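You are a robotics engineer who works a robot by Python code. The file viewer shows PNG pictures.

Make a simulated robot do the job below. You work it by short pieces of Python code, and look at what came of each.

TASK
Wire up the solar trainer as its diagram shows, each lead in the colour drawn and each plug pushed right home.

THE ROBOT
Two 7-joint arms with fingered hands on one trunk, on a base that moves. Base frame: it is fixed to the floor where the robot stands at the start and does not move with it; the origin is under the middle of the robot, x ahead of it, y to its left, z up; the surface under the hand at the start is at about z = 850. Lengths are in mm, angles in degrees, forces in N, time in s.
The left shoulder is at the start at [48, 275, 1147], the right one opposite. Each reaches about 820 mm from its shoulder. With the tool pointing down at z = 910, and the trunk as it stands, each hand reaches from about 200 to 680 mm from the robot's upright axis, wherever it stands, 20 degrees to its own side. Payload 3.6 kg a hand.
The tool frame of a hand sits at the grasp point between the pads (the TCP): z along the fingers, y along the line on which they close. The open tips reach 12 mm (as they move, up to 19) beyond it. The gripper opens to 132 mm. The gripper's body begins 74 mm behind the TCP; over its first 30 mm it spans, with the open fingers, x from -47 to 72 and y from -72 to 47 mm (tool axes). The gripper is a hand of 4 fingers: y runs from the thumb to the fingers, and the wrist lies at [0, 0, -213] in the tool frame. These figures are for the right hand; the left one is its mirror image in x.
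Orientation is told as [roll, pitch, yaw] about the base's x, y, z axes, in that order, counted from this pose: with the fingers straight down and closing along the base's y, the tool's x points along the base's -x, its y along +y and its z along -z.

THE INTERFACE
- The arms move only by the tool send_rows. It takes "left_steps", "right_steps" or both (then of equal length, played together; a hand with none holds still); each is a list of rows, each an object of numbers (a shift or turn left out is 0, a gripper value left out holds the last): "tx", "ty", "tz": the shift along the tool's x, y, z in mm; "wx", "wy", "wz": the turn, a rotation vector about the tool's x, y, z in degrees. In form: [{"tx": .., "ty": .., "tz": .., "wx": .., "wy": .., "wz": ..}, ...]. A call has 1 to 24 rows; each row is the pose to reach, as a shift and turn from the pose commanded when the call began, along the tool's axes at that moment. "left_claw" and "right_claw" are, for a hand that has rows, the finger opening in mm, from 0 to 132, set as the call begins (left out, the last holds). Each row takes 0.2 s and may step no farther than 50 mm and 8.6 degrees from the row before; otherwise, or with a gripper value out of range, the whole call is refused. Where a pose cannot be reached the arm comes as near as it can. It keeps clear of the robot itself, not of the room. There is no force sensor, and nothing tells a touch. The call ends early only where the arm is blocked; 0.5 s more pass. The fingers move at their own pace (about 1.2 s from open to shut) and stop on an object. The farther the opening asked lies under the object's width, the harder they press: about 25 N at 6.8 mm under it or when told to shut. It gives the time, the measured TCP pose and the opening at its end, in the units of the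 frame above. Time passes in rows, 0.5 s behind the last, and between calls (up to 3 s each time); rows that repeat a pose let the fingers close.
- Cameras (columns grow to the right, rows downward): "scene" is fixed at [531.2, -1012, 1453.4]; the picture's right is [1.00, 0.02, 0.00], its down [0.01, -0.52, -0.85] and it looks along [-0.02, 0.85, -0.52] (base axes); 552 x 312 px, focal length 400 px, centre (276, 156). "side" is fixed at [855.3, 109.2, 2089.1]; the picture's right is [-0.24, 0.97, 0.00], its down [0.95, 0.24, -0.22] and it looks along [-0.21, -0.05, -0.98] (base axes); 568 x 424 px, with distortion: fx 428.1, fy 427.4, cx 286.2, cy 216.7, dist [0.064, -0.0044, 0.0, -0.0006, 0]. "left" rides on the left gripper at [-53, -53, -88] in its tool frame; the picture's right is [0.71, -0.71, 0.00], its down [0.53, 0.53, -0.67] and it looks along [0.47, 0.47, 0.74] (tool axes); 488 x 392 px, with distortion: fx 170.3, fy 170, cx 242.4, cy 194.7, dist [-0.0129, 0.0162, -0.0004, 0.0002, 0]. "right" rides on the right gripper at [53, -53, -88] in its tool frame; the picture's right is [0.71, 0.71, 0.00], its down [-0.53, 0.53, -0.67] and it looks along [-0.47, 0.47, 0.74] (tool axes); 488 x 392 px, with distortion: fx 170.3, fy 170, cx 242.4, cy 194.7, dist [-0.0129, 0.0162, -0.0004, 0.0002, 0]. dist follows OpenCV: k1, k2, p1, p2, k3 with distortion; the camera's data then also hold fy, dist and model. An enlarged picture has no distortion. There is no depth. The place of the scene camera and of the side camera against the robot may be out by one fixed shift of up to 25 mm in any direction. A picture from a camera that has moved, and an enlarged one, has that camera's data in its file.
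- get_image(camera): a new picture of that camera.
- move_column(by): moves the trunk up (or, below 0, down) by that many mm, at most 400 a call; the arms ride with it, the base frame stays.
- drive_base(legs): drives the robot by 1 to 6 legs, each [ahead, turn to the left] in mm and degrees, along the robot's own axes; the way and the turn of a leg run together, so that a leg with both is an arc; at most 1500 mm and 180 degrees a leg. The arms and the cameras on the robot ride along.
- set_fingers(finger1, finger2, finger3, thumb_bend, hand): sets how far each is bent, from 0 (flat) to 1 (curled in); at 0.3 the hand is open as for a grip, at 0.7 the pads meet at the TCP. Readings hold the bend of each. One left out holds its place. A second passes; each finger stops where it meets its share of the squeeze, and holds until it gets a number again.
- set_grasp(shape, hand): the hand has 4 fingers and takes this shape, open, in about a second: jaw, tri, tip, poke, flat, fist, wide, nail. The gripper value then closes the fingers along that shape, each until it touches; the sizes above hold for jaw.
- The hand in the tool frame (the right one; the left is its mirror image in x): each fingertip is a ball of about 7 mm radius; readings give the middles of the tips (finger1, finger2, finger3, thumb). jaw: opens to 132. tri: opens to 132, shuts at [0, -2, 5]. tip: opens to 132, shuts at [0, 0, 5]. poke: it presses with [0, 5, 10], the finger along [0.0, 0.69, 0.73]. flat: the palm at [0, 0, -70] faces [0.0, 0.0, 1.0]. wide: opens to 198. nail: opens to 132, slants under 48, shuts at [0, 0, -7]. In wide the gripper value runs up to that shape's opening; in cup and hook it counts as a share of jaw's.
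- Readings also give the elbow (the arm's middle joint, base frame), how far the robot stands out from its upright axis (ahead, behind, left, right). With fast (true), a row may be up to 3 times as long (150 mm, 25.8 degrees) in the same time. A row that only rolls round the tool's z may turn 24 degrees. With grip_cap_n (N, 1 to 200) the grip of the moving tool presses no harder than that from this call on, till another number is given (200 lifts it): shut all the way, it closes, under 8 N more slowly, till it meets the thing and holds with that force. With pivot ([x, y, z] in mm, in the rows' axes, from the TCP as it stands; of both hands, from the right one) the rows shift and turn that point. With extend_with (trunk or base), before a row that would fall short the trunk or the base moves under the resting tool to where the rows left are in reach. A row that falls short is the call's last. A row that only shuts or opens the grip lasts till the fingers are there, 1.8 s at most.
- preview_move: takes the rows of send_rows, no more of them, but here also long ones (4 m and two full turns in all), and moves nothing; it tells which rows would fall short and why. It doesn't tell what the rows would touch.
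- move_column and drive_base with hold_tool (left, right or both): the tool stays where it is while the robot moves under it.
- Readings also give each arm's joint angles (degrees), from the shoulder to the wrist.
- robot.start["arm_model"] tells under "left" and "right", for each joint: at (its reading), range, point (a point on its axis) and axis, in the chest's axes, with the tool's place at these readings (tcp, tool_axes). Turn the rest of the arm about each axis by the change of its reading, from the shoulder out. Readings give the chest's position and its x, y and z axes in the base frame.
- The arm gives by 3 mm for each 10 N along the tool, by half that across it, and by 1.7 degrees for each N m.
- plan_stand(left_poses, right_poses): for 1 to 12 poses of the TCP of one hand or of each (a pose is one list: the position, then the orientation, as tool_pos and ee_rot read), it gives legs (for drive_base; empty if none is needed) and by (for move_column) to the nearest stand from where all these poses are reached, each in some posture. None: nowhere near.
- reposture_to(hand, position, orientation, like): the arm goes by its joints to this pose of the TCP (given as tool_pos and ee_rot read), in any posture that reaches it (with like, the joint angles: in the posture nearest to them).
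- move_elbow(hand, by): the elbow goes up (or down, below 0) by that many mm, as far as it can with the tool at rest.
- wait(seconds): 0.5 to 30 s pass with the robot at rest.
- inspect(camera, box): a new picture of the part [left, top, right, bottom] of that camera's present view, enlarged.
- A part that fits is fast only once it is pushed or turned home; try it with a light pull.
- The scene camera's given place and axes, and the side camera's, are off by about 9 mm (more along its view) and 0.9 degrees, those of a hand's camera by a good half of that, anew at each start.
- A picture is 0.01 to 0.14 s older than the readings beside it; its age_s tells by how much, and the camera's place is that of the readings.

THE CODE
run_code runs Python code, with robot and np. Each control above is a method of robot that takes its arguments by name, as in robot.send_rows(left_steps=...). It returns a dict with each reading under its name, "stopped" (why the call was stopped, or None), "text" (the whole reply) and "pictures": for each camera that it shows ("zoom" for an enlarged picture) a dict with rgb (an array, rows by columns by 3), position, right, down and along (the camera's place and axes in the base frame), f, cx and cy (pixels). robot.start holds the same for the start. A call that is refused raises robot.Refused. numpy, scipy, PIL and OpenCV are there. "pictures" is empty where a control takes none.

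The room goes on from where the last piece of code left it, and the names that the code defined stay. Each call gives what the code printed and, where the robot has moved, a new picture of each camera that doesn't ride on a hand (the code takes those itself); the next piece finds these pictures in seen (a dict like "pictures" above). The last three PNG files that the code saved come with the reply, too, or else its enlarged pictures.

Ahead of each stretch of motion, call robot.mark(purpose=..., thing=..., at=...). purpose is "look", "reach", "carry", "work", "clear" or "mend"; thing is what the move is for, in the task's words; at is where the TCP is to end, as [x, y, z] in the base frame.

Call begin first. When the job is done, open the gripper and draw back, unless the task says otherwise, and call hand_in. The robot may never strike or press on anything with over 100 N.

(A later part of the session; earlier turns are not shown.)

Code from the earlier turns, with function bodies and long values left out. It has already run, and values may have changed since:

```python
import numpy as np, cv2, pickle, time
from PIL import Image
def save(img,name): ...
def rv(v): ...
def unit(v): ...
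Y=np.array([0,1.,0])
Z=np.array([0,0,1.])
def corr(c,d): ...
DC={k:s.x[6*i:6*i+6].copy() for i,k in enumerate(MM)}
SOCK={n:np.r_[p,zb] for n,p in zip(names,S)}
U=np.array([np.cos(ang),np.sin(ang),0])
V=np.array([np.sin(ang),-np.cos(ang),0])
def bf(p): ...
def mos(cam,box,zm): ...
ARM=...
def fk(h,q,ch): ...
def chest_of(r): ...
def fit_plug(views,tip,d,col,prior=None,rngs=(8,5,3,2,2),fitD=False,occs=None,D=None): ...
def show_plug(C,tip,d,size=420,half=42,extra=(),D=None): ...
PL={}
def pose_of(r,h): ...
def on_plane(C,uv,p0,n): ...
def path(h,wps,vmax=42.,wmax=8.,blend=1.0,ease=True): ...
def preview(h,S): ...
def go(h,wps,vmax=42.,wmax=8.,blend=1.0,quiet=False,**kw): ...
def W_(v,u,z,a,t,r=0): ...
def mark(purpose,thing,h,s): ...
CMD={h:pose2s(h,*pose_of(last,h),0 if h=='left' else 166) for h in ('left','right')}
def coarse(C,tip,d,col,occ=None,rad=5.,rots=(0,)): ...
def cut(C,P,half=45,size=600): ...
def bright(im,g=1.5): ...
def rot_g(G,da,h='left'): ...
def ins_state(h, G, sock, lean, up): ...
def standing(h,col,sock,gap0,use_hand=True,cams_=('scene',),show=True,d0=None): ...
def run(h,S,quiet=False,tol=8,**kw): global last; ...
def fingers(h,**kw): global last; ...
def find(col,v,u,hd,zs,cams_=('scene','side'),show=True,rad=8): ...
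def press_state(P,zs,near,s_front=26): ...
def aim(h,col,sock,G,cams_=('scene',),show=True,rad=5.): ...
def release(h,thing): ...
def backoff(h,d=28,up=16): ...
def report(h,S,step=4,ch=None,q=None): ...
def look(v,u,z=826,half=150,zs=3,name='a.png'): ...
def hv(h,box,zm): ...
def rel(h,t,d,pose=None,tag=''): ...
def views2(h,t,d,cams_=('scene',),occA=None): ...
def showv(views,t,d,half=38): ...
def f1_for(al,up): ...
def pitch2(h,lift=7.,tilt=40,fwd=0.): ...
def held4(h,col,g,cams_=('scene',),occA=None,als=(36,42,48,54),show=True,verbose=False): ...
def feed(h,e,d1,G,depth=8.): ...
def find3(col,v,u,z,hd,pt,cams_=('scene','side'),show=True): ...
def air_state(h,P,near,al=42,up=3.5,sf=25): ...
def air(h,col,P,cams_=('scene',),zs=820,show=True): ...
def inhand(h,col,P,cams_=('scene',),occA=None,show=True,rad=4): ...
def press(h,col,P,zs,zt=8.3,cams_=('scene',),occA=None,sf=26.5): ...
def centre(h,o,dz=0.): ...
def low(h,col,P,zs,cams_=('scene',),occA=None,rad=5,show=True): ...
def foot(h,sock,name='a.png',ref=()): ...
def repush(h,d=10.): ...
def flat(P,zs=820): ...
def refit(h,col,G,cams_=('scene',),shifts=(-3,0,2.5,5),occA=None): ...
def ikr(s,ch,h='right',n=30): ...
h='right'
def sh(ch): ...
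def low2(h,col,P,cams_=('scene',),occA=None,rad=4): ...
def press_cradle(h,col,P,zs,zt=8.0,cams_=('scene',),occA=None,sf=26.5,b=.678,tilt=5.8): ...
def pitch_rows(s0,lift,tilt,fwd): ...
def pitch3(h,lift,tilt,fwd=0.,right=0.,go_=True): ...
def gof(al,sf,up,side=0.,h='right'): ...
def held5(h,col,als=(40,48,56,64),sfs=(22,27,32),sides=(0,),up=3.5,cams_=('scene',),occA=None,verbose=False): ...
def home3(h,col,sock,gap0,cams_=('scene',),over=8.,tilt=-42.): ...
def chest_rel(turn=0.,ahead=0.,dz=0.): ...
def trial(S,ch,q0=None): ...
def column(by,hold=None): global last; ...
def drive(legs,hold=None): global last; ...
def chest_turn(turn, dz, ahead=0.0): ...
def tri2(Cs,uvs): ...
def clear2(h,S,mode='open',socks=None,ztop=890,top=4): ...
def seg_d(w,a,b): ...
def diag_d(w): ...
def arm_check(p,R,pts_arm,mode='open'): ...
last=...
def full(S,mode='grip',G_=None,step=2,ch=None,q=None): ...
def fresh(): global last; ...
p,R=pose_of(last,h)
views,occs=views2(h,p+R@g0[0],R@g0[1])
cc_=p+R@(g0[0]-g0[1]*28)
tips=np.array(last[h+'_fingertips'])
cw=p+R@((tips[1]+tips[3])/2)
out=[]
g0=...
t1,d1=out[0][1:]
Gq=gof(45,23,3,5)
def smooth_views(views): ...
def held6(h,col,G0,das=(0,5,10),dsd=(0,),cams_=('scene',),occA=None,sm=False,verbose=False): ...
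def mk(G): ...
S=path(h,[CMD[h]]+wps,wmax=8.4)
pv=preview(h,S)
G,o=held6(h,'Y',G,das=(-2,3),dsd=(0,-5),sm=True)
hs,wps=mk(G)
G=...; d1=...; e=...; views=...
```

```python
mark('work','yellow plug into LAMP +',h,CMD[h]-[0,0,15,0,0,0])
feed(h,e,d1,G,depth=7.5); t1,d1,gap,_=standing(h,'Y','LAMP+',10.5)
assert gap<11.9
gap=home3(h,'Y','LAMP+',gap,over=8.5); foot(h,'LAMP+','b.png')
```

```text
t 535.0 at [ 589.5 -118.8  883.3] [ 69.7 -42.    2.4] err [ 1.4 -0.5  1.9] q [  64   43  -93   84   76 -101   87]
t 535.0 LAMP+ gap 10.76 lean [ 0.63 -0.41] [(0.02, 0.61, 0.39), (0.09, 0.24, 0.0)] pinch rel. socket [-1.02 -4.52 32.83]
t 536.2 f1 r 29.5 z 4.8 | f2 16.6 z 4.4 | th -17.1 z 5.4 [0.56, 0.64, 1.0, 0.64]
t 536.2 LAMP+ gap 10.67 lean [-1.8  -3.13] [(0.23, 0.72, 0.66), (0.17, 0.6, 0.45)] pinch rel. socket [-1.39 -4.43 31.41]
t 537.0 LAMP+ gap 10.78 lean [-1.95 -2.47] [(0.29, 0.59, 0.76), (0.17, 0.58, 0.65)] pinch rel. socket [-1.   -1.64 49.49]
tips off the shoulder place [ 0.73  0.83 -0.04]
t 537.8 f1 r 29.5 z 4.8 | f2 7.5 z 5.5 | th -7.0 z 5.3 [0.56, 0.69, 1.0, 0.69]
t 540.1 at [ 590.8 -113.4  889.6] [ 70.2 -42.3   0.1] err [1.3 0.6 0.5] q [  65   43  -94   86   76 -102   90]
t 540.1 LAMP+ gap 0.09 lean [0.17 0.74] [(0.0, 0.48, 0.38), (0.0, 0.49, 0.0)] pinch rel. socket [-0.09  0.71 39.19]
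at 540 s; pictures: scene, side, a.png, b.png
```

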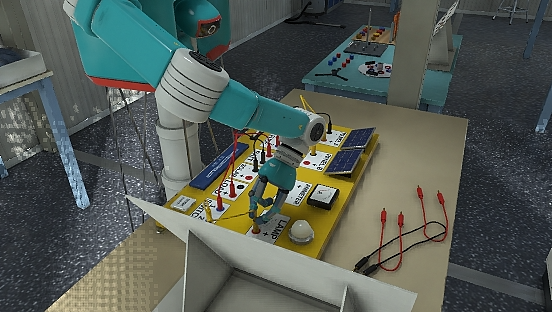

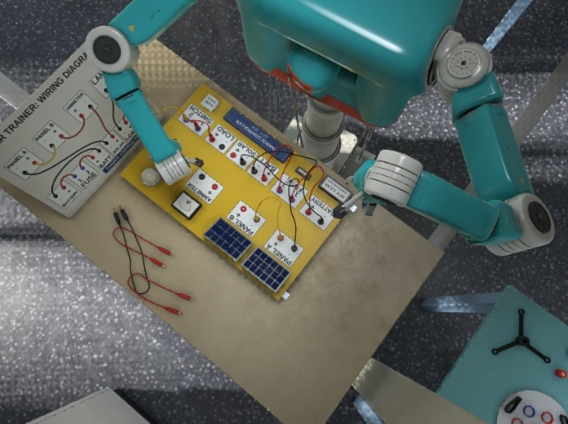

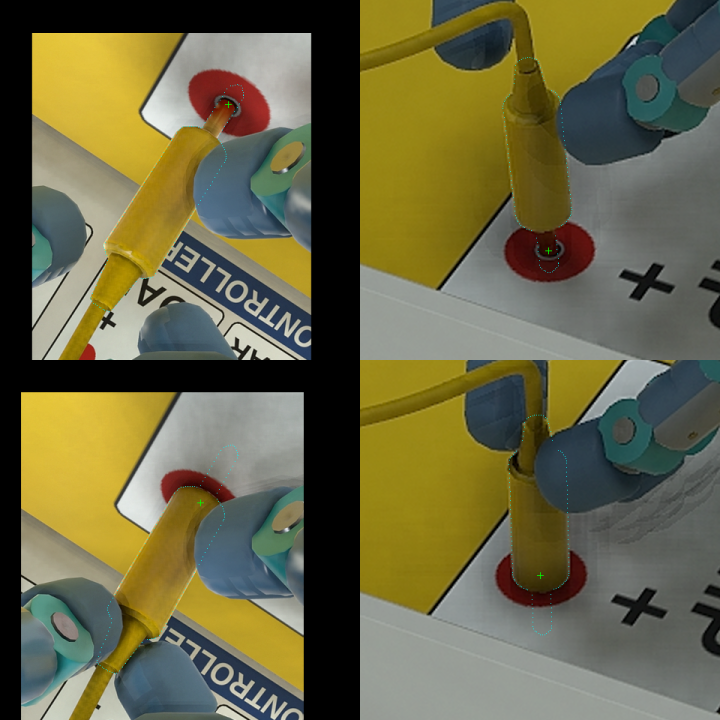

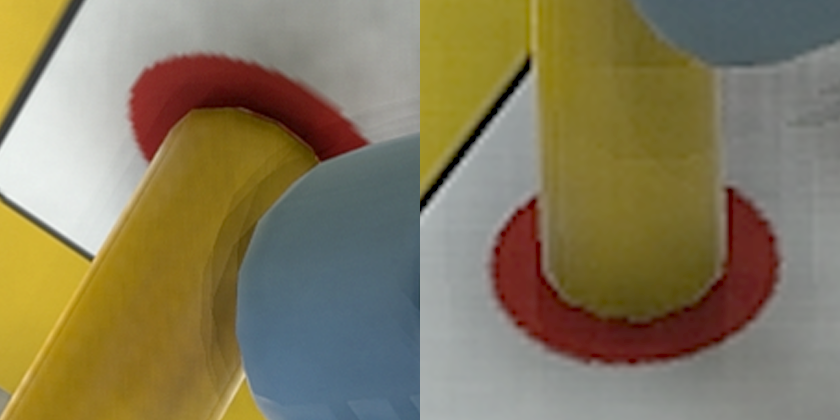

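```python
look(870,60,826,150,zs=4,name='c.png')
PL['R4b']=find('R',862,117,98,820,show=False); PL['R4a']=find('R',822,112,100,820,show=False); PL['R3a']=find('R',883,243,108,820,show=False); PL['R3b']=find('R',932,241,109,820,show=False)
QU=np.array([50,90,-80,100,-80,60,-60.])
def tr2(S,ch):
    best=None
    for j7 in (-120,0,120):
        q0=QU.copy(); q0[6]=j7; e_,m_,o_=trial(S,ch,q0)
        if o_[0][0][5]>0 and o_[-1][0][5]>0 and (best is None or e_-min(m_,25)*.05<best[0]-min(best[1],25)*.05): best=(e_,m_,o_)
    return 'none' if best is None else ('E%.0f'%best[0] if best[0]>1 else 'm%.0f'%best[1])
def pk(gq,t=39): return [gq+[0,0,15,0,0,0],gq]+pitch_rows(gq,8,t,0)[1::2]
for turn in (38,48):
  for dz in (-80,0):
    ch=chest_turn(turn,dz); out=[]
    for k_ in ('R4b','R3a'): out.append(k_+' '+tr2(pk(press_state(flat(PL[k_]),820,100)),ch))
    out.append('K3 '+tr2(pk(W_(822,-78,828.7,-112,5)),ch))
    for v_,u_,z_,hd in ((602,-2,858.7,-25),(590,107,858.7,25),(790,-20,828.7,-15),(790,90,828.7,20)): out.append('(%d,%d) '%(v_,u_)+tr2(pk(W_(v_,u_,z_,hd,5)),ch))
    for sk,ln in (('SOL+',-15),('LOAD-',20),('AM-',20),('AM+',30),('PB+',-20),('LAMP-',28)):
        hq=ins_state(h,gof(46,25,3),sk,ln,8); out.append(sk+' '+tr2([hq+[0,0,25,0,0,0],hq-[0,0,14,0,0,0]],ch))
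    print(turn,dz,' | '.join(out))
```

```text
found tip [861.55 115.52 825.76] heading 98.4 pitch -1.1 mid z 826.4 [(1.0, 1.0, 0.6), (0.58, 1.0, 0.88)]
found tip [821.85 111.34 826.21] heading 99.8 pitch -0.1 mid z 826.2 [(1.0, 0.98, 0.6), (0.79, 1.0, 0.89)]
found tip [881.9  241.72 826.05] heading 106.7 pitch -0.0 mid z 826.1 [(1.0, 1.0, 0.67), (0.62, 1.0, 0.89)]
found tip [932.01 240.42 826.08] heading 107.2 pitch -0.2 mid z 826.2 [(1.0, 1.0, 0.69), (0.65, 1.0, 0.89)]
38 -80 R4b m0 | R3a E24 | K3 m25 | (602,-2) E30 | (590,107) E69 | (790,-20) m8 | (790,90) m0 | SOL+ m7 | LOAD- m9 | AM- m31 | AM+ m29 | PB+ m36 | LAMP- m26
38 0 R4b E21 | R3a E31 | K3 m31 | (602,-2) m2 | (590,107) E27 | (790,-20) m1 | (790,90) E45 | SOL+ m17 | LOAD- m18 | AM- m36 | AM+ m33 | PB+ m45 | LAMP- m35
48 -80 R4b m1 | R3a m0 | K3 m30 | (602,-2) E116 | (590,107) E90 | (790,-20) m3 | (790,90) m0 | SOL+ m1 | LOAD- m2 | AM- m23 | AM+ m26 | PB+ m27 | LAMP- m20
48 0 R4b E15 | R3a E22 | K3 m38 | (602,-2) m0 | (590,107) E64 | (790,-20) E8 | (790,90) E40 | SOL+ m12 | LOAD- m12 | AM- m32 | AM+ m35 | PB+ m36 | LAMP- m29
at 540 s; pictures: c.png
```

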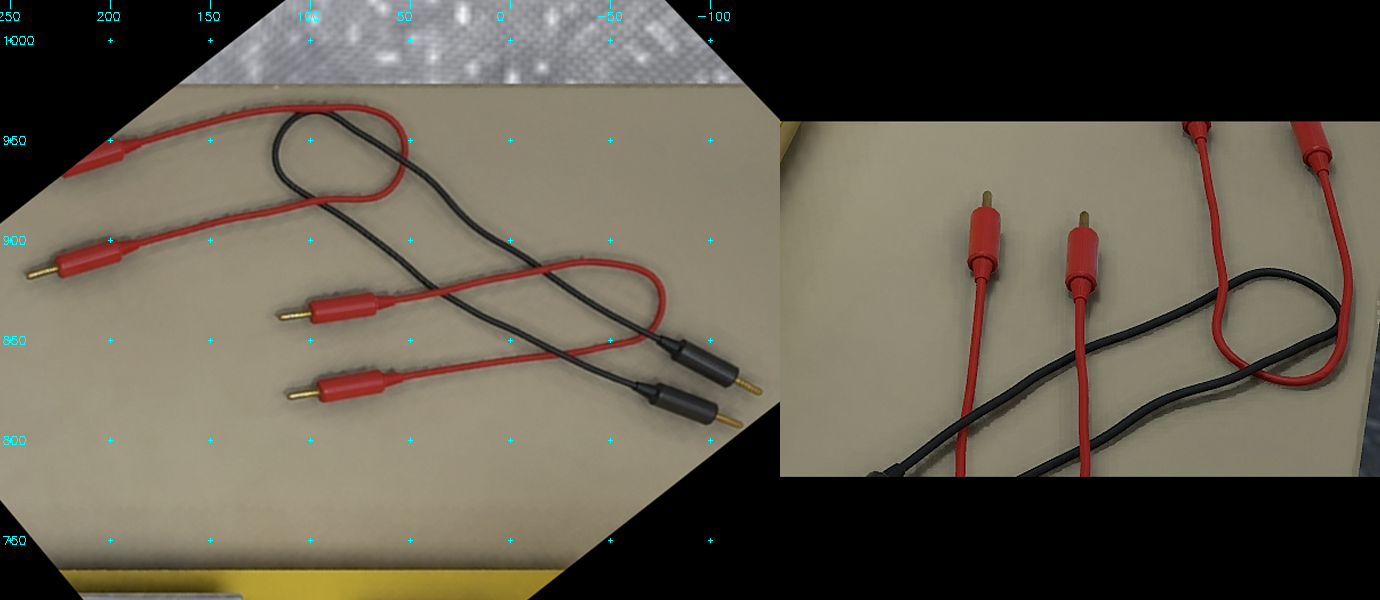

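```python
def tr3(S,ch,flip=False):
    best=None
    for j7 in (-130,0,130):
        q0=QU.copy(); q0[6]=j7
        if flip: q0[4]+=180; q0[5]*=-1
        e_,m_,o_=trial(S,ch,q0); sg=-1 if flip else 1
        if o_[0][0][5]*sg>0 and o_[-1][0][5]*sg>0 and (best is None or e_-min(m_,25)*.05<best[0]-min(best[1],25)*.05): best=(e_,m_,o_)
    if best is None: return 'none'
    Q=np.array([x[0] for x in best[2]]); lim=ARM[h]['lim']; j=np.minimum(Q-lim[:,0],lim[:,1]-Q).min(0).argmin()
    return ('E%.0f'%best[0] if best[0]>1 else 'm%.0f'%best[1])+'j%d'%(j+1)
for turn in (48,58,68):
  for dz in (-160,-100):
    ch=chest_turn(turn,dz); out=[]
    for k_ in ('R4b','R3a'): out.append(k_+' '+tr3(pk(press_state(flat(PL[k_]),820,100),37),ch)+'/F'+tr3(pk(press_state(flat(PL[k_]),820,100),37),ch,True))
    for v_,u_,z_,hd in ((800,97,828.7,18),(800,110,828.7,-15),(800,150,828.7,25)): out.append('(%d,%d,%d) '%(v_,u_,hd)+tr3(pk(W_(v_,u_,z_,hd,5),37),ch))
    for sk,ln in (('AM-',20),('AM+',30),('PB+',-20)):
        hq=ins_state(h,gof(46,25,3),sk,ln,8); out.append(sk+' '+tr3([hq+[0,0,25,0,0,0],hq-[0,0,14,0,0,0]],ch))
    print(turn,dz,bf(fk(h,QU,ch)[2][1]).round(),' | '.join(out))
A=mos('scene',[60,0,260,120],3); save(bright(A['rgb'],1.3),'a.png'); print(bf(chest_of(last)[0]))
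```

```text
48 -160 [ 415.    8. 1133.] R4b m0j7/Fm3j5 | R3a m4j7/Fm32j5 | (800,97,18) m9j5 | (800,110,-15) m16j4 | (800,150,25) m13j5 | AM- m18j4 | AM+ m21j4 | PB+ m22j4
48 -100 [ 415.    8. 1193.] R4b m2j7/Fm13j5 | R3a m1j7/Fm36j5 | (800,97,18) m0j5 | (800,110,-15) m21j5 | (800,150,25) m4j5 | AM- m22j4 | AM+ m25j4 | PB+ m26j4
58 -160 [ 436.   46. 1133.] R4b m4j2/FE10j3 | R3a m2j7/Fm5j5 | (800,97,18) m0j5 | (800,110,-15) m9j4 | (800,150,25) m1j5 | AM- m12j4 | AM+ m14j4 | PB+ m15j4
58 -100 [ 436.   46. 1193.] R4b m1j7/FE57j3 | R3a m2j7/Fm21j5 | (800,97,18) m0j5 | (800,110,-15) m16j4 | (800,150,25) m0j5 | AM- m16j4 | AM+ m17j4 | PB+ m18j4
68 -160 [ 451.   86. 1133.] R4b m11j2/Fm0j2 | R3a m3j1/FE21j3 | (800,97,18) E6j2 | (800,110,-15) m4j4 | (800,150,25) m0j5 | AM- m6j2 | AM+ m8j4 | PB+ m10j4
68 -100 [ 451.   86. 1193.] R4b m9j1/FE58j3 | R3a m2j7/Fm8j5 | (800,97,18) E41j3 | (800,110,-15) m11j4 | (800,150,25) E37j3 | AM- m12j4 | AM+ m12j4 | PB+ m13j4
[ 166.68  175.82 1285.  ]
at 540 s; pictures: a.png
```

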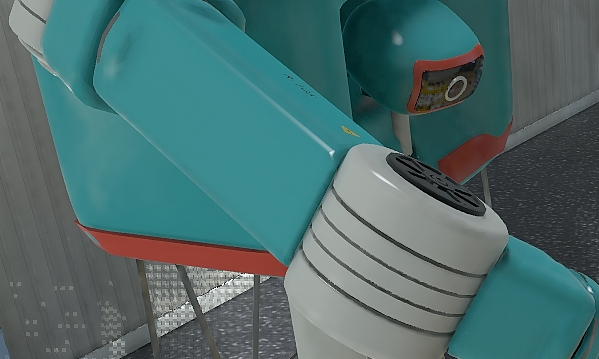

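```python
for turn,dz in ((48,-100),(40,-120),(32,-140)):
    ch=chest_turn(turn,dz); out=[]
    for k_ in ('R4b','R3a'): out.append(k_+' F'+tr3(pk(press_state(flat(PL[k_]),820,100),37),ch,True))
    for v_,u_,hd in ((800,97,18),(795,115,28),(790,130,38),(790,130,50)):
        S_=pk(W_(v_,u_,828.7,hd,5),37); e_,m_,o_=trial(S_,ch,np.array([60,70,-80,100,70,-70,140.])); out.append('hd%d E%.0f m%.0f j7 %.0f..%.0f'%(hd,e_,m_,o_[1][0][6],o_[-1][0][6]))
    print(turn,dz,' | '.join(out))
C1=corr(robot.start['pictures']['scene'],DC['scene'])
for uv in ((85.5,74.5),(155,92)):
    print([bf(on_plane(C1,np.array(uv,float),Z*z_,Z)).round() for z_ in (1080,1120,1160,1200)])
```

```text
48 -100 R4b Fm13j5 | R3a Fm36j5 | hd18 E0 m4 j7 151..152 | hd28 E0 m6 j7 143..155 | hd38 E0 m1 j7 135..157 | hd50 E0 m12 j7 121..160
40 -120 R4b Fm28j5 | R3a Fm42j6 | hd18 E0 m4 j7 147..160 | hd28 E0 m6 j7 139..163 | hd38 E0 m5 j7 130..167 | hd50 E0 m16 j7 117..156
32 -140 R4b Fm38j5 | R3a Fm30j4 | hd18 E0 m6 j7 143..165 | hd28 E0 m8 j7 135..164 | hd38 E0 m16 j7 126..156 | hd50 E0 m30 j7 113..141
[array([  37.,    2., 1080.]), array([ 132.,  -73., 1120.]), array([ 227., -147., 1160.]), array([ 321., -221., 1200.])]
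[array([ 278.,  -14., 1080.]), array([ 346.,  -87., 1120.]), array([ 415., -160., 1160.]), array([ 483., -232., 1200.])]
at 540 s; pictures: none, as the robot has not moved
```

```python
P=flat(PL['R4b']); g=press_state(P,820,100); hov=g+[0,0,15,0,0,0]
ch=chest_turn(34,-130); QF2=np.array([60,70,-80,100,70,-70,60.])
e_,m_,o_=trial(pk(g,39),ch,QF2); print(e_,m_,o_[1][0].round(),o_[-1][0].round())
release(h,'yellow plug in LAMP +')
mark('reach','red lead for AMMETER - to SOLAR +',h,hov)
go(h,[backoff(h,28,16),W_(660,-70,990,66,-14)])
drive([[0,34]])
```

```text
5.389348465874204e-13 35.24666561899588 [ 53.  76. -68.  73.  97. -68.  40.] [ 29.  77. -43.  64. 129. -61.   7.]
t 541.0 f1 r 38.3 z 5.0 | f2 16.5 z 6.3 | th -16.5 z 4.4 [0.51, 0.64, 1.0, 0.64]
t 543.0 at [659.3 -69.9 989.3] [ 65.9 -13.9   0.3] err [-0.7  0.1 -0.7] q [ 69  57 -76  94  84 -91  84]
drive None [182.9 155.8   0. ] heading 42.6 545.6
left [ 264.  534. 1255.] [ 64.3 -14.4  -0. ] [ 76.  60. -35. 116. -57. 115.  15.]
right [730. 231. 989.] [100.4 -13.9   0.2] [ 70.  57. -76.  94.  84. -91.  84.]
at 546 s; pictures: scene, side
```

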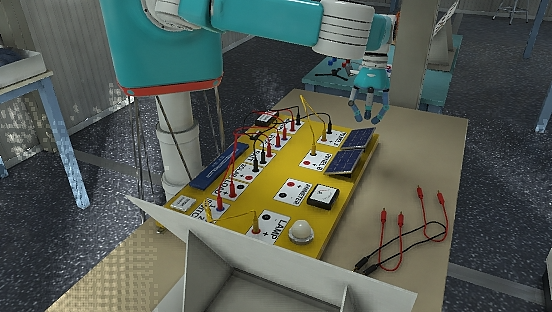

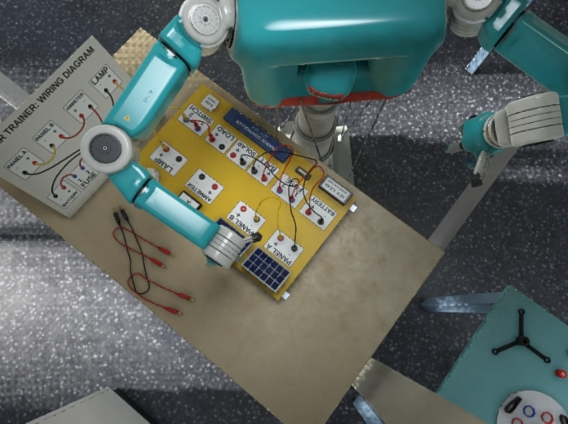

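```python
A=mos('scene',[110,60,270,230],3.4); B=mos('side',[230,50,380,190],4)
hh_=min(A['rgb'].shape[0],B['rgb'].shape[0]); save(bright(np.hstack([A['rgb'][:hh_],B['rgb'][:hh_]]),1.3),'a.png')
for uv in ((158,95),(222,82)): print([bf(on_plane(C1,np.array(uv,float),Z*z_,Z)).round() for z_ in (1060,1080,1100)])
print(last['stands out'],bf(chest_of(last)[0]))
```

```text
[array([ 262.,   11., 1060.]), array([ 296.,  -25., 1080.]), array([ 329.,  -61., 1100.])]
[array([ 359.,  148., 1060.]), array([ 387.,  106., 1080.]), array([ 416.,   63., 1100.])]
[536.0, 260.0, 553.0, 543.0] [ 182.68  156.25 1283.5 ]
at 546 s; pictures: a.png
```

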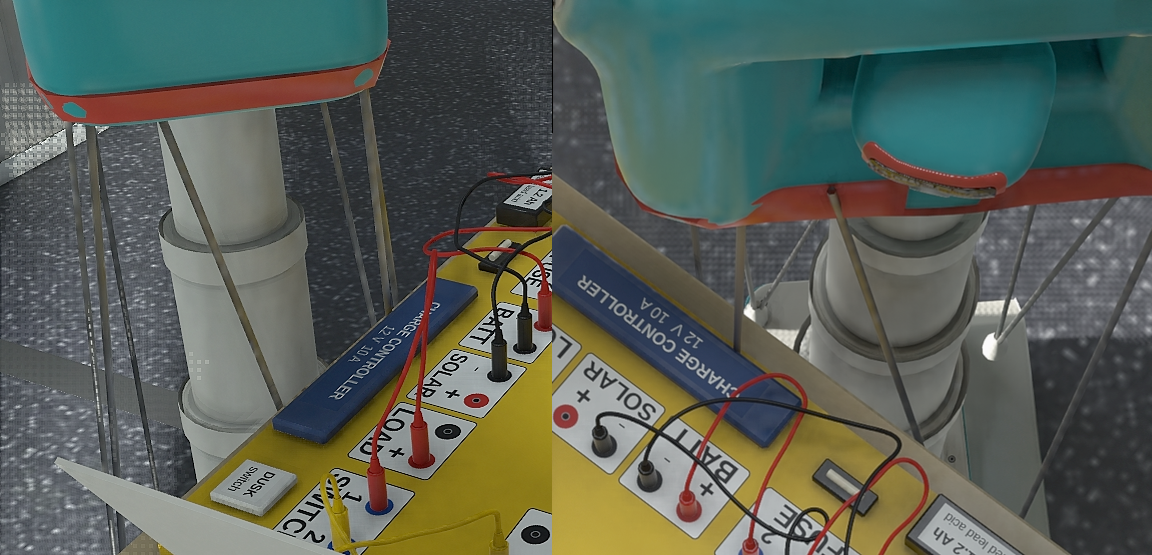

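```python
C2=corr(robot.start['pictures']['side'],DC['side'])
def plane_of(C_,a,b):
    ra=unit(on_plane(C_,np.array(a,float),Z*800,Z)-C_['position']); rb=unit(on_plane(C_,np.array(b,float),Z*800,Z)-C_['position']); n=unit(np.cross(ra,rb)); return n,n@C_['position']
sc_=lambda x,y:(110+x/3.4,60+y/3.4); sd_=lambda x,y:(230+(x-552)/4,50+y/4)
rods_sc={'r1':(sc_(368,88),sc_(392,290)),'r2':(sc_(325,105),sc_(375,315)),'r3':(sc_(163,122),sc_(280,410))}
rods_sd={'A':(sd_(835,192),sd_(918,438)),'B':(sd_(742,225),sd_(738,350))}
for ka,va in rods_sc.items():
    for kb,vb in rods_sd.items():
        n1,d1_=plane_of(C1,*va); n2,d2_=plane_of(C2,*vb)
        print(ka,kb,[bf(np.linalg.solve(np.array([n1,n2,Z]),[d1_,d2_,z_])).round() for z_ in (1085,950,820,600)])
```

```text
r1 A [array([ 318.,  186., 1085.]), array([305., 212., 950.]), array([293., 238., 820.]), array([271., 280., 600.])]
r1 B [array([ 355.,  133., 1085.]), array([361., 132., 950.]), array([367., 131., 820.]), array([376., 130., 600.])]
r2 A [array([ 293.,  150., 1085.]), array([286., 185., 950.]), array([279., 219., 820.]), array([268., 276., 600.])]
r2 B [array([ 325.,  111., 1085.]), array([341., 117., 950.]), array([356., 123., 820.]), array([382., 134., 600.])]
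r3 A [array([ 218.,   43., 1085.]), array([214.,  83., 950.]), array([211., 121., 820.]), array([205., 186., 600.])]
r3 B [array([ 225.,   36., 1085.]), array([250.,  50., 950.]), array([275.,  63., 820.]), array([316.,  85., 600.])]
at 546 s; pictures: none, as the robot has not moved
```

```python
for dz in (-70,-100):
    ch=chest_rel(0,0,dz); out=[]
    for k_ in ('R4b','R3a'): e_,m_,o_=trial(pk(press_state(flat(PL[k_]),820,100),39),ch,QF2); out.append('%s E%.0f m%.0f'%(k_,e_,m_))
    for v_,u_,hd in ((800,97,18),(795,115,28)):
        S_=pk(W_(v_,u_,828.7,hd,5),37); e_,m_,o_=trial(S_,ch,np.array([60,70,-80,100,70,-70,140.])); out.append('hd%d E%.0f m%.0f %s'%(hd,e_,m_,o_[-1][0].round()))
    for sk,ln in (('AM-',20),('SOL+',-15),('LOAD-',20)):
        hq=ins_state(h,gof(46,25,3),sk,ln,8); e_,m_,o_=trial([hq+[0,0,25,0,0,0],hq-[0,0,14,0,0,0]],ch,np.array([60,70,-80,100,100,-70,130.])); out.append('%s E%.0f m%.0f'%(sk,e_,m_))
    print(dz,' | '.join(out))
up1=hov+[0,0,100+28,0,0,0]
S=path(h,[CMD[h],up1]); _=report(h,S,0); print(preview(h,S))
```

```text
-70 R4b E0 m36 | R3a E0 m37 | hd18 E0 m11 [ -1.  59. -22. 117.  20. -68. 156.] | hd28 E0 m14 [  5.  68. -32. 117.  24. -59. 156.] | AM- E0 m30 | SOL+ E0 m5 | LOAD- E0 m8
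-100 R4b E0 m34 | R3a E0 m43 | hd18 E0 m6 [  3.  67. -25. 121.  24. -70. 162.] | hd28 E0 m10 [  9.  75. -36. 121.  27. -59. 162.] | AM- E0 m27 | SOL+ E0 m3 | LOAD- E0 m4
rows 7 max err 0.0 min margin 28
every row is in reach
at 546 s; pictures: scene, side
```

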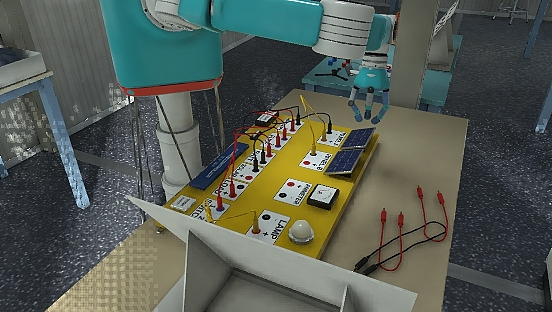

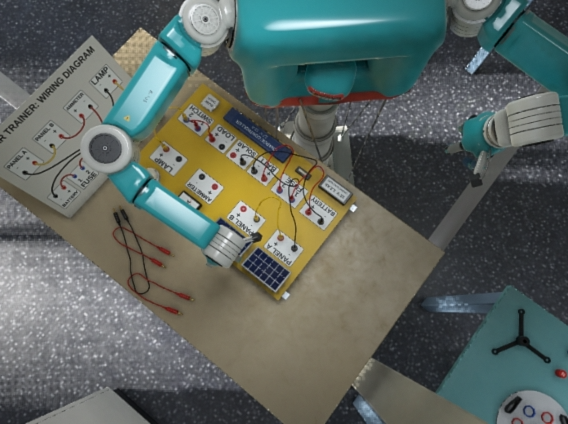

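```python
for dz in (0,-35):
    ch=chest_rel(0,0,dz); out=[]
    for k_ in ('R4b','R3a'): e_,m_,o_=trial(pk(press_state(flat(PL[k_]),820,100),39),ch,QF2); out.append('%s E%.0f m%.0f %s'%(k_,e_,m_,o_[1][0].round()))
    for v_,u_,hd in ((800,97,18),(795,115,28)):
        S_=pk(W_(v_,u_,828.7,hd,5),37); e_,m_,o_=trial(S_,ch,np.array([60,70,-80,100,70,-70,140.])); out.append('hd%d E%.0f m%.0f %s'%(hd,e_,m_,o_[-1][0].round()))
    for sk,ln in (('AM-',20),('SOL+',-15),('LOAD-',20)):
        hq=ins_state(h,gof(46,25,3),sk,ln,8); e_,m_,o_=trial([hq+[0,0,25,0,0,0],hq-[0,0,14,0,0,0]],ch,np.array([60,70,-80,100,100,-70,130.])); out.append('%s E%.0f m%.0f'%(sk,e_,m_))
    print(dz,' | '.join(out))
wps=[hov+np.r_[-V*12+U*14+Z*50,0,-3,0],hov]
S=path(h,[CMD[h]]+wps); print(preview(h,S+[g]+pitch_rows(g,5,40,0)))
```

```text
0 R4b E0 m41 [ 41.  65. -67.  64.  92. -56.  37.] | R3a E15 m12 [ 55.  40. -65.  28.  89. -64.  20.] | hd18 E0 m21 [ -4.  46. -18. 106.  11. -61. 147.] | hd28 E0 m22 [ -0.  54. -28. 105.  16. -53. 147.] | AM- E0 m35 | SOL+ E0 m11 | LOAD- E0 m17
-35 R4b E0 m39 [ 43.  70. -68.  70.  92. -58.  40.] | R3a E0 m22 [ 56.  47. -67.  41.  90. -67.  27.] | hd18 E0 m16 [ -3.  52. -19. 112.  15. -66. 150.] | hd28 E0 m18 [  2.  61. -29. 111.  20. -57. 151.] | AM- E0 m33 | SOL+ E0 m8 | LOAD- E0 m12
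every row is in reach
at 546 s; pictures: scene, side
```

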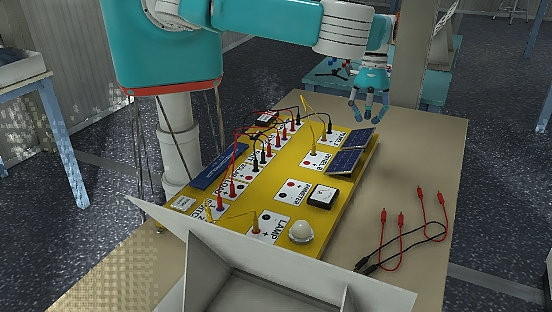

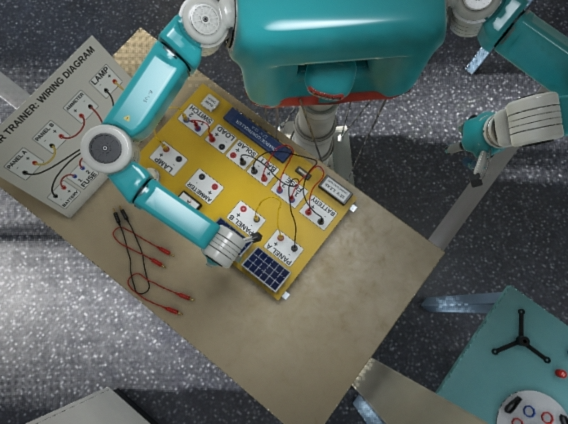

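```python
go(h,wps); P=low(h,'R',P,820)
```

```text
t 548.1 at [868.4  75.1 845.8] [98.5  4.7 -0. ] err [0.7 1.1 2.1] q [ 44  69 -71  68  94 -56  39]
low [(0.76, 0.87, 0.43)] moved [-0.   1.6  0.1] t 548.1 al 5.1 side -0.0 sf 26.6 up -19.4 y -0.3 sep 33.5 r1 38.3
   pin y at finger 1: -0.6
at 548 s; pictures: scene, side, a.png
```

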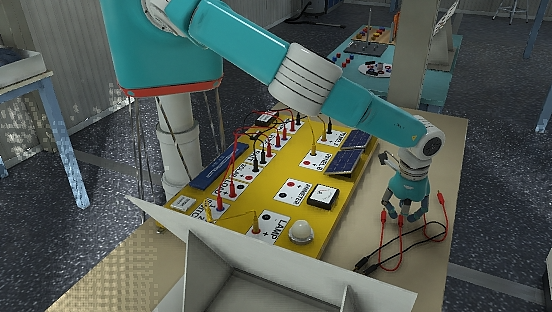

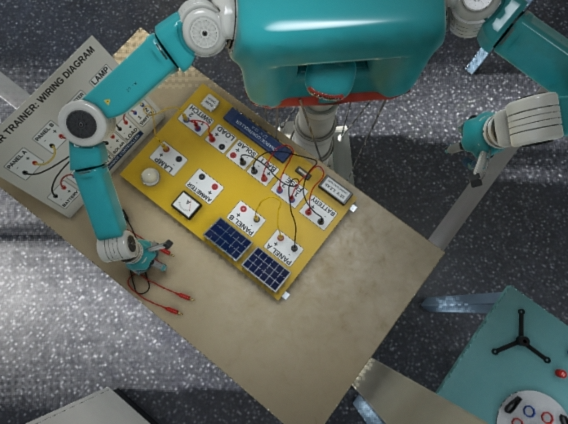

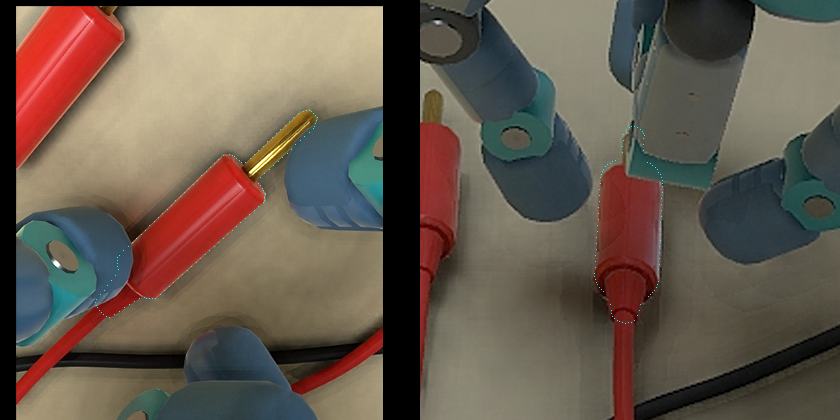

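```python
G,o=press_cradle(h,'R',P,820,zt=7.9,sf=26.3)
print(last['right_fingertips'],last['right_bend'])
```

```text
t 549.0 at [867.2  76.5 827.2] [98.6  5.8 -0.3] err [0.1 2.3 1. ] q [ 42  67 -71  66  94 -54  37]
t 550.5 f1 r 40.0 z 4.9 | f2 11.3 z 5.2 | th -12.3 z 5.9 [0.51, 0.67, 1.0, 0.66]
pressed(7) [(0.35, 0.83, 0.85), (0.0, 0.06, 0.36)] t 550.5 al 16.8 side 0.9 sf 25.2 up 3.6 y 1.2 sep 23.6 r1 40.0
[[40.0, 0.0, 4.9], [-0.1, 11.3, 5.2], [17.3, 0.1, -38.8], [0.1, -12.3, 5.9]] [0.51, 0.67, 1.0, 0.66]
at 551 s; pictures: scene, side, a.png
```

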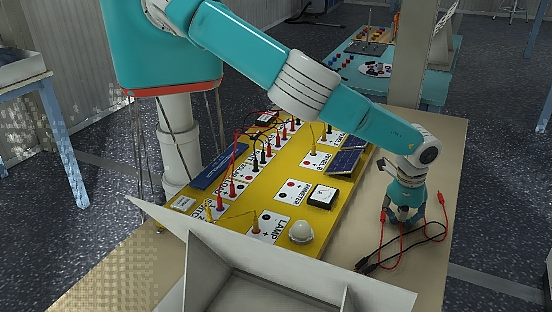

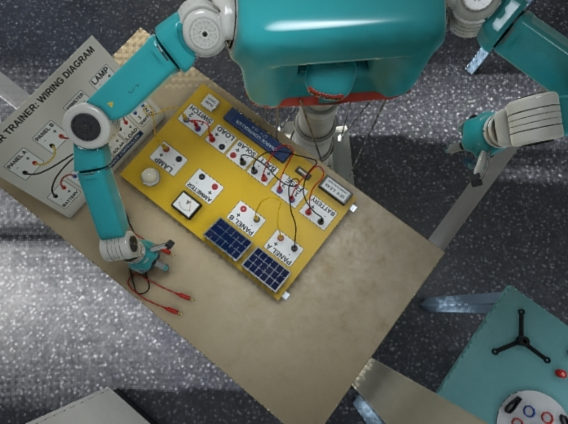

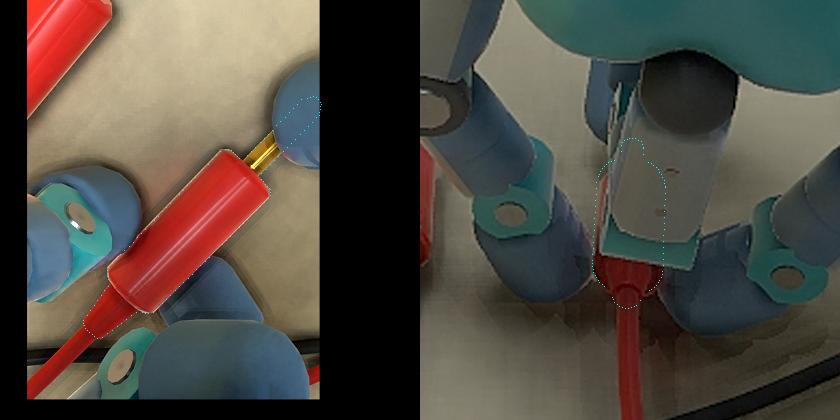

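```python
pitch2(h,5.,40)
G,o=held6(h,'R',gof(38,25,3.3),das=(-5,0,7,16),cams_=('side',),verbose=True); print(last['right_fingertips'])
```

```text
t 552.8 at [866.1  75.4 832.6] [98.6 40.2  0.1] err [-1.   1.2  1.4] q [ 23  63 -44  50 130 -56  -8]
   4.63 t 552.8 al 38.5 side -0.6 sf 24.2 up 3.8 y 0.7 sep 23.6 r1 40.0
   4.63 t 552.8 al 38.5 side -0.6 sf 24.2 up 3.8 y 0.7 sep 23.6 r1 40.0
held6 [(0.78, 0.85, 0.5), (0.42, 0.12, 0.0)] t 552.8 al 38.5 side -0.6 sf 24.2 up 3.8 y 0.7 sep 23.6 r1 40.0
[[40.0, 0.0, 4.9], [-0.1, 11.3, 5.2], [17.3, 0.1, -38.8], [0.1, -12.3, 5.9]]
at 553 s; pictures: scene, side, a.png
```

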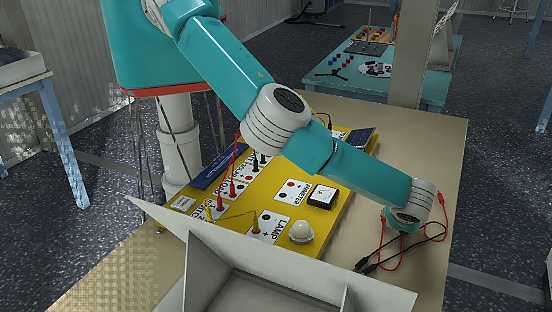

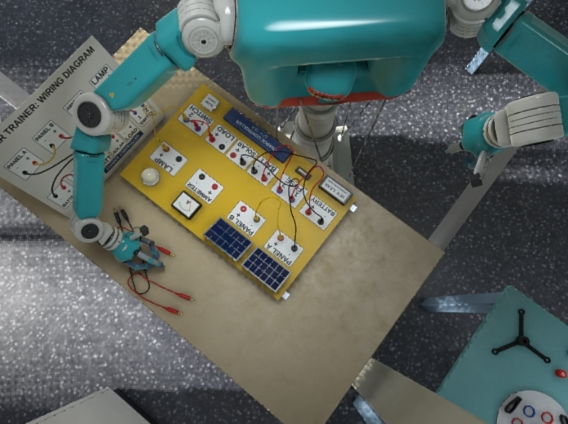

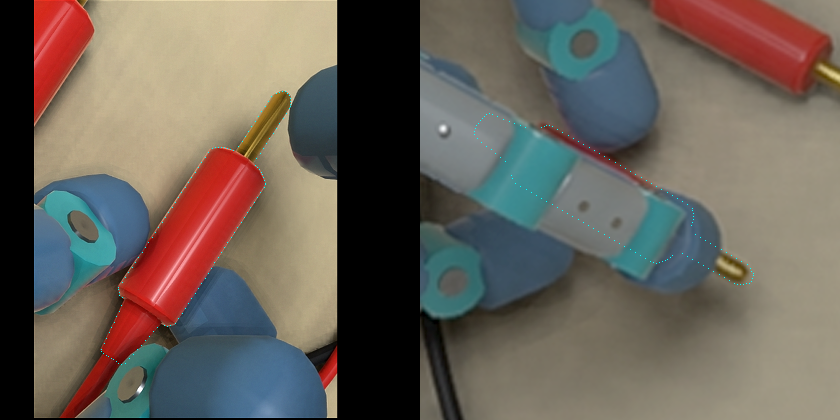

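```python
wps=[W_(866,62,880,98,36),W_(860,-15,1010,95,30),W_(852,-42,1100,92,26),W_(850,-40,1160,90,24)]
S=path(h,[CMD[h]]+wps,vmax=26); o_=full(S,G_=G,step=4); pv=preview(h,S); print(len(S),pv); assert 'every row' in pv
fingers(h,finger1=.614); G,o=held6(h,'R',G,das=(3,8),cams_=('side',)); i0=np.array(Image.open('a.png'))
assert o['up']>.2
fingers(h,finger2=.683,thumb_bend=.683); G,o=held6(h,'R',G,das=(0,4),dsd=(0,-4),cams_=('side',)); save(np.vstack([i0,np.array(Image.open('a.png'))]),'b.png')
if -.5<o['up']<4.2:
    mark('carry','red lead, lifted out of the pile',h,wps[-1]); run(h,S); print(last['right_fingertips'])
    A=mos('scene',[300,20,520,312],2.4); save(bright(A['rgb'],1.4),'c.png')
```

```text
rows 15 max err 0.0 min margin 32
[867  71 844] [98. 39.] [ 22  63 -40  52 125 -57  -5] 0.0 [163. 144.] [ 649 -155 1152]
[863  29 936] [97. 33.] [ 11  78 -26  73 118 -60  13] 0.0 [226. 124.] [ 636 -219 1214]
[ 858  -20 1027] [94. 29.] [ -5  90  -8  82 120 -66  20] 0.0 [284. 151.] [ 615 -255 1278]
[ 851  -41 1127] [91. 25.] [-22  95  21  86 118 -77  30] 0.0 [318. 181.] [ 597 -269 1319]
[ 850  -40 1160] [90. 24.] [-21  96  27  86 115 -83  35] 0.0 [320. 186.] [ 599 -267 1323]
min loop/diag [163. 124.] [(41.2, 'table', 0, 'c5'), (100.2, 'board', 0, 'c9'), (112.0, 'amm', 0, 'c9')]
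15 every row is in reach
t 553.6 f1 r 21.8 z 4.8 | f2 11.3 z 5.2 | th -12.3 z 5.9 [0.6, 0.67, 1.0, 0.67]
held6 [(0.46, 0.61, 0.47), (0.54, 0.04, 0.0)] t 553.6 al 45.0 side -0.4 sf 23.8 up 3.7 y 0.6 sep 23.6 r1 21.8
t 554.7 f1 r 21.8 z 4.8 | f2 9.7 z 4.8 | th -10.1 z 5.4 [0.61, 0.68, 1.0, 0.68]
held6 [(0.55, 0.61, 0.44), (0.69, 0.02, 0.0)] t 554.7 al 48.4 side -1.0 sf 23.3 up 4.5 y 0.2 sep 19.8 r1 21.8
at 555 s; pictures: scene, side, a.png, b.png
```

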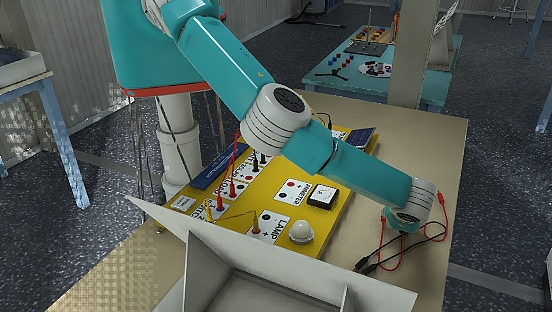

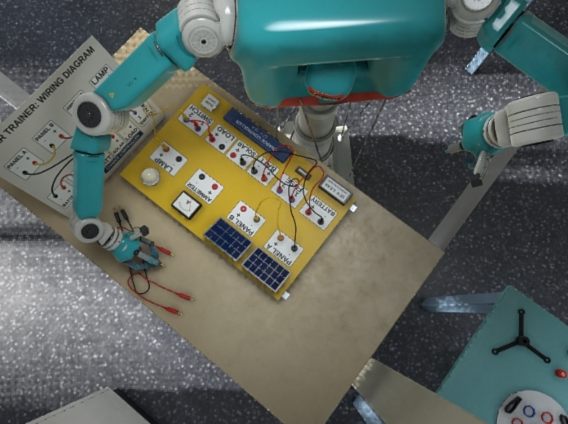

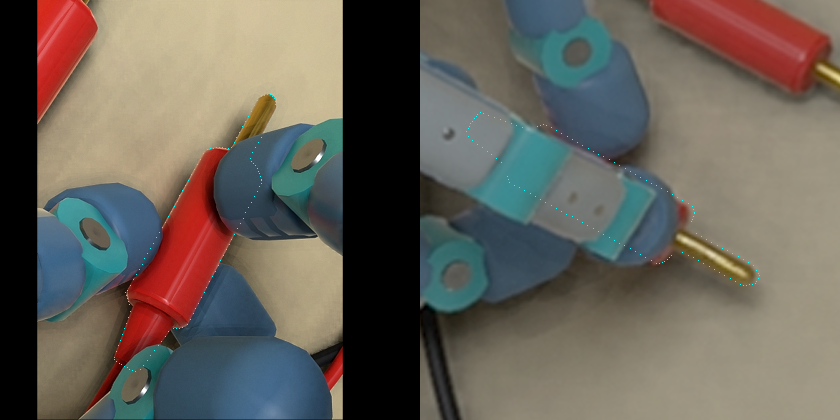

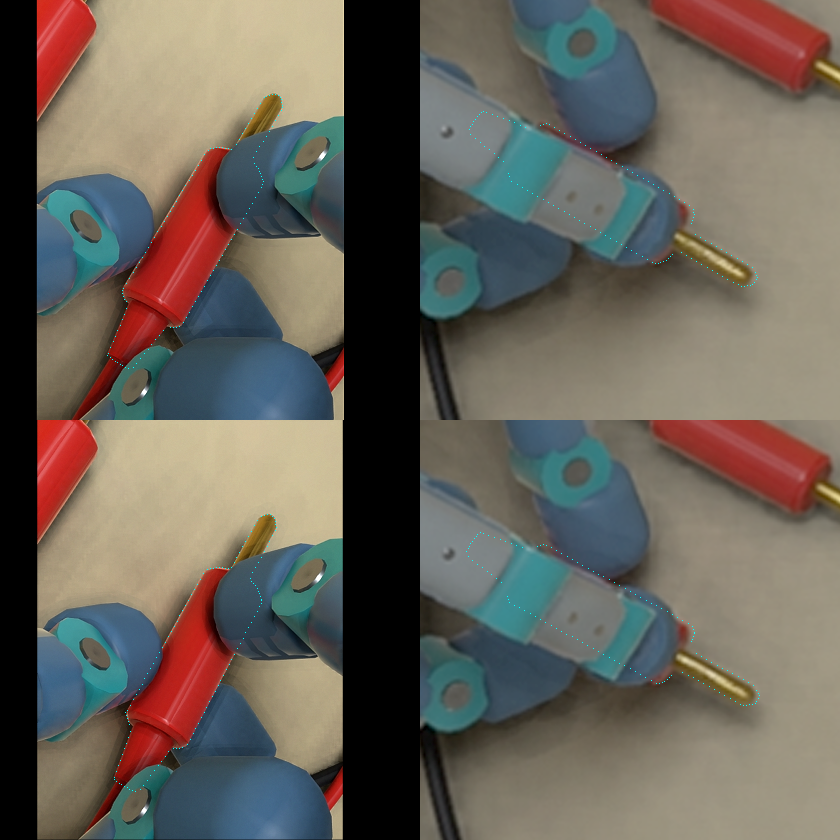

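```python
G2,o2=held4(h,'R',G,cams_=(),als=(42,46,50),verbose=True)
G3,o3=held4(h,'R',G,cams_=('side',),als=(42,46,50),verbose=True)
```

```text
42 1.70 [(0.6, 0.54, 0.4)] t 554.7 al 47.6 side -1.6 sf 22.9 up 4.7 y 0.1 sep 19.8 r1 21.8
  46 1.68 [(0.57, 0.54, 0.4)] t 554.7 al 47.6 side -1.6 sf 22.9 up 4.7 y 0.1 sep 19.8 r1 21.8
  50 1.69 [(0.58, 0.53, 0.44)] t 554.7 al 49.0 side -0.7 sf 23.2 up 5.0 y -0.1 sep 19.8 r1 21.8
grip [(0.6, 0.54, 0.4)] t 554.7 al 47.6 side -1.6 sf 22.9 up 4.7 y 0.1 sep 19.8 r1 21.8
  42 1.89 [(0.59, 0.53, 0.4), (0.19, 0.04, 0.0)] t 554.7 al 47.4 side -1.7 sf 22.8 up 4.7 y 0.1 sep 19.8 r1 21.8
  46 1.92 [(0.59, 0.54, 0.4), (0.27, 0.02, 0.0)] t 554.7 al 47.6 side -1.6 sf 22.9 up 4.7 y 0.1 sep 19.8 r1 21.8
  50 2.11 [(0.56, 0.53, 0.44), (0.62, 0.0, 0.0)] t 554.7 al 48.9 side -0.8 sf 23.2 up 4.9 y -0.0 sep 19.8 r1 21.8
grip [(0.56, 0.53, 0.44), (0.62, 0.0, 0.0)] t 554.7 al 48.9 side -0.8 sf 23.2 up 4.9 y -0.0 sep 19.8 r1 21.8
at 555 s; pictures: a.png
```

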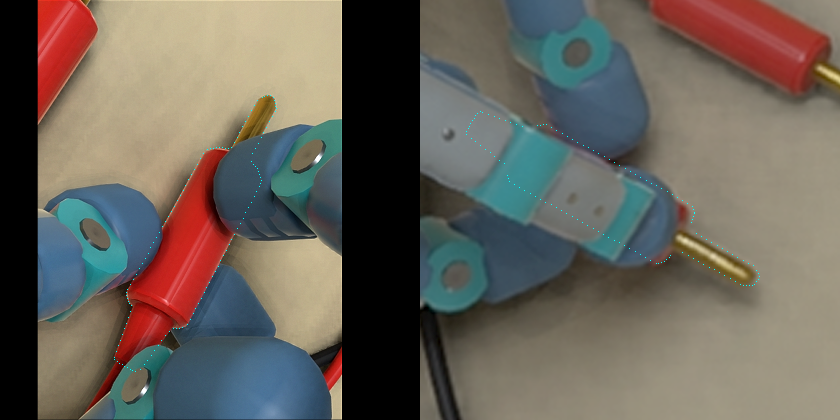

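```python
G=G3
fingers(h,finger2=.678,thumb_bend=.678)
fingers(h,finger1=.638); G,o=held6(h,'R',G,das=(4,9,14),cams_=('side',),verbose=True)
p,R=pose_of(last,h); print('tip',bf(p+R@G[0]))
```

```text
t 556.0 f1 r 21.8 z 4.8 | f2 12.4 z 5.0 | th -12.0 z 5.9 [0.61, 0.67, 1.0, 0.67]
t 556.9 f1 r 17.8 z 5.2 | f2 12.4 z 5.0 | th -12.0 z 5.9 [0.63, 0.67, 1.0, 0.67]
   4.01 t 556.9 al 48.1 side -0.1 sf 25.4 up -3.8 y -1.6 sep 24.4 r1 17.8
   3.96 t 556.9 al 46.7 side -0.8 sf 25.4 up -4.4 y -1.3 sep 24.4 r1 17.8
held6 [(0.94, 0.55, 0.65), (0.33, 0.21, 0.0)] t 556.9 al 41.0 side -3.6 sf 25.0 up -6.3 y -0.4 sep 24.4 r1 17.8
tip [857.39 115.13 825.58]
at 557 s; pictures: scene, side, a.png
```

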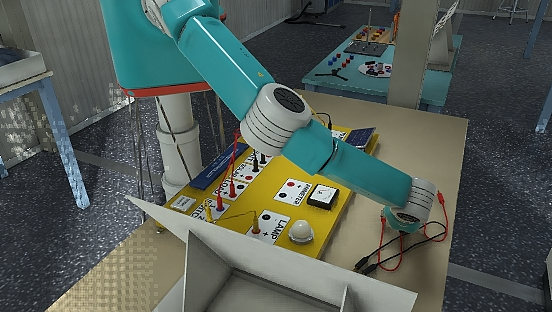

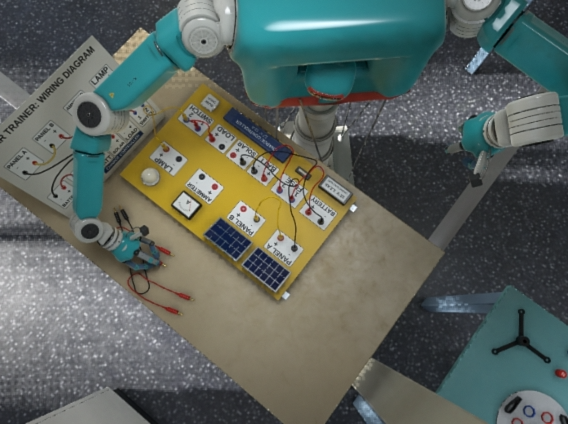

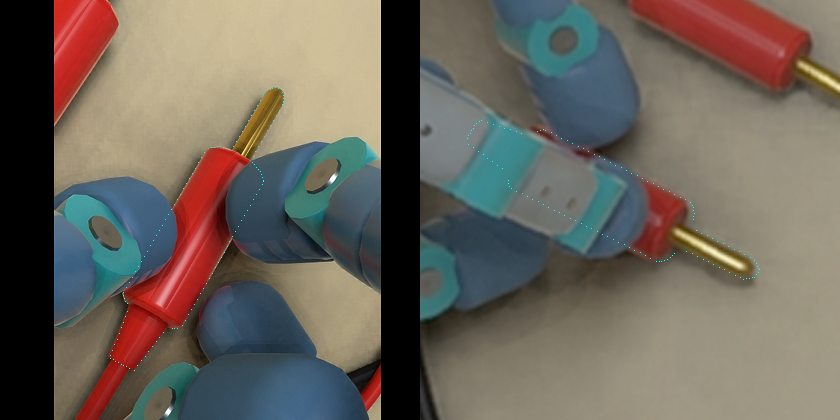

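```python
p,R=pose_of(last,h); P=flat((p+R@G[0],R@G[1])); g=press_state(P,820,100); hov=g+[0,0,12,0,0,0]
mark('mend','red lead for AMMETER - to SOLAR +',h,g)
fingers(h,finger1=.512,finger2=.645,thumb_bend=.645)
s0=CMD[h].copy(); run(h,[s0+np.r_[(hov-s0)[:3]*a,(hov-s0)[3:]*b] for a,b in ((.3,.1),(.6,.3),(.85,.52),(1,.74),(1,.91),(1,1))])
P=low(h,'R',P,820)
```

```text
t 558.0 f1 r 37.6 z 5.6 | f2 16.5 z 5.3 | th -15.8 z 5.3 [0.51, 0.64, 1.0, 0.64]
t 560.2 at [865.5  74.5 840.6] [102.2   5.1   0.1] err [-0.8  0.4 -0.1] q [ 43  68 -71  67  94 -56  35]
low [(0.53, 0.86, 0.72)] moved [-0.3 -0.5 -0.1] t 560.2 al 5.7 side 0.2 sf 25.1 up -14.5 y -0.1 sep 32.3 r1 37.8
   pin y at finger 1: 0.3
at 560 s; pictures: scene, side, a.png
```

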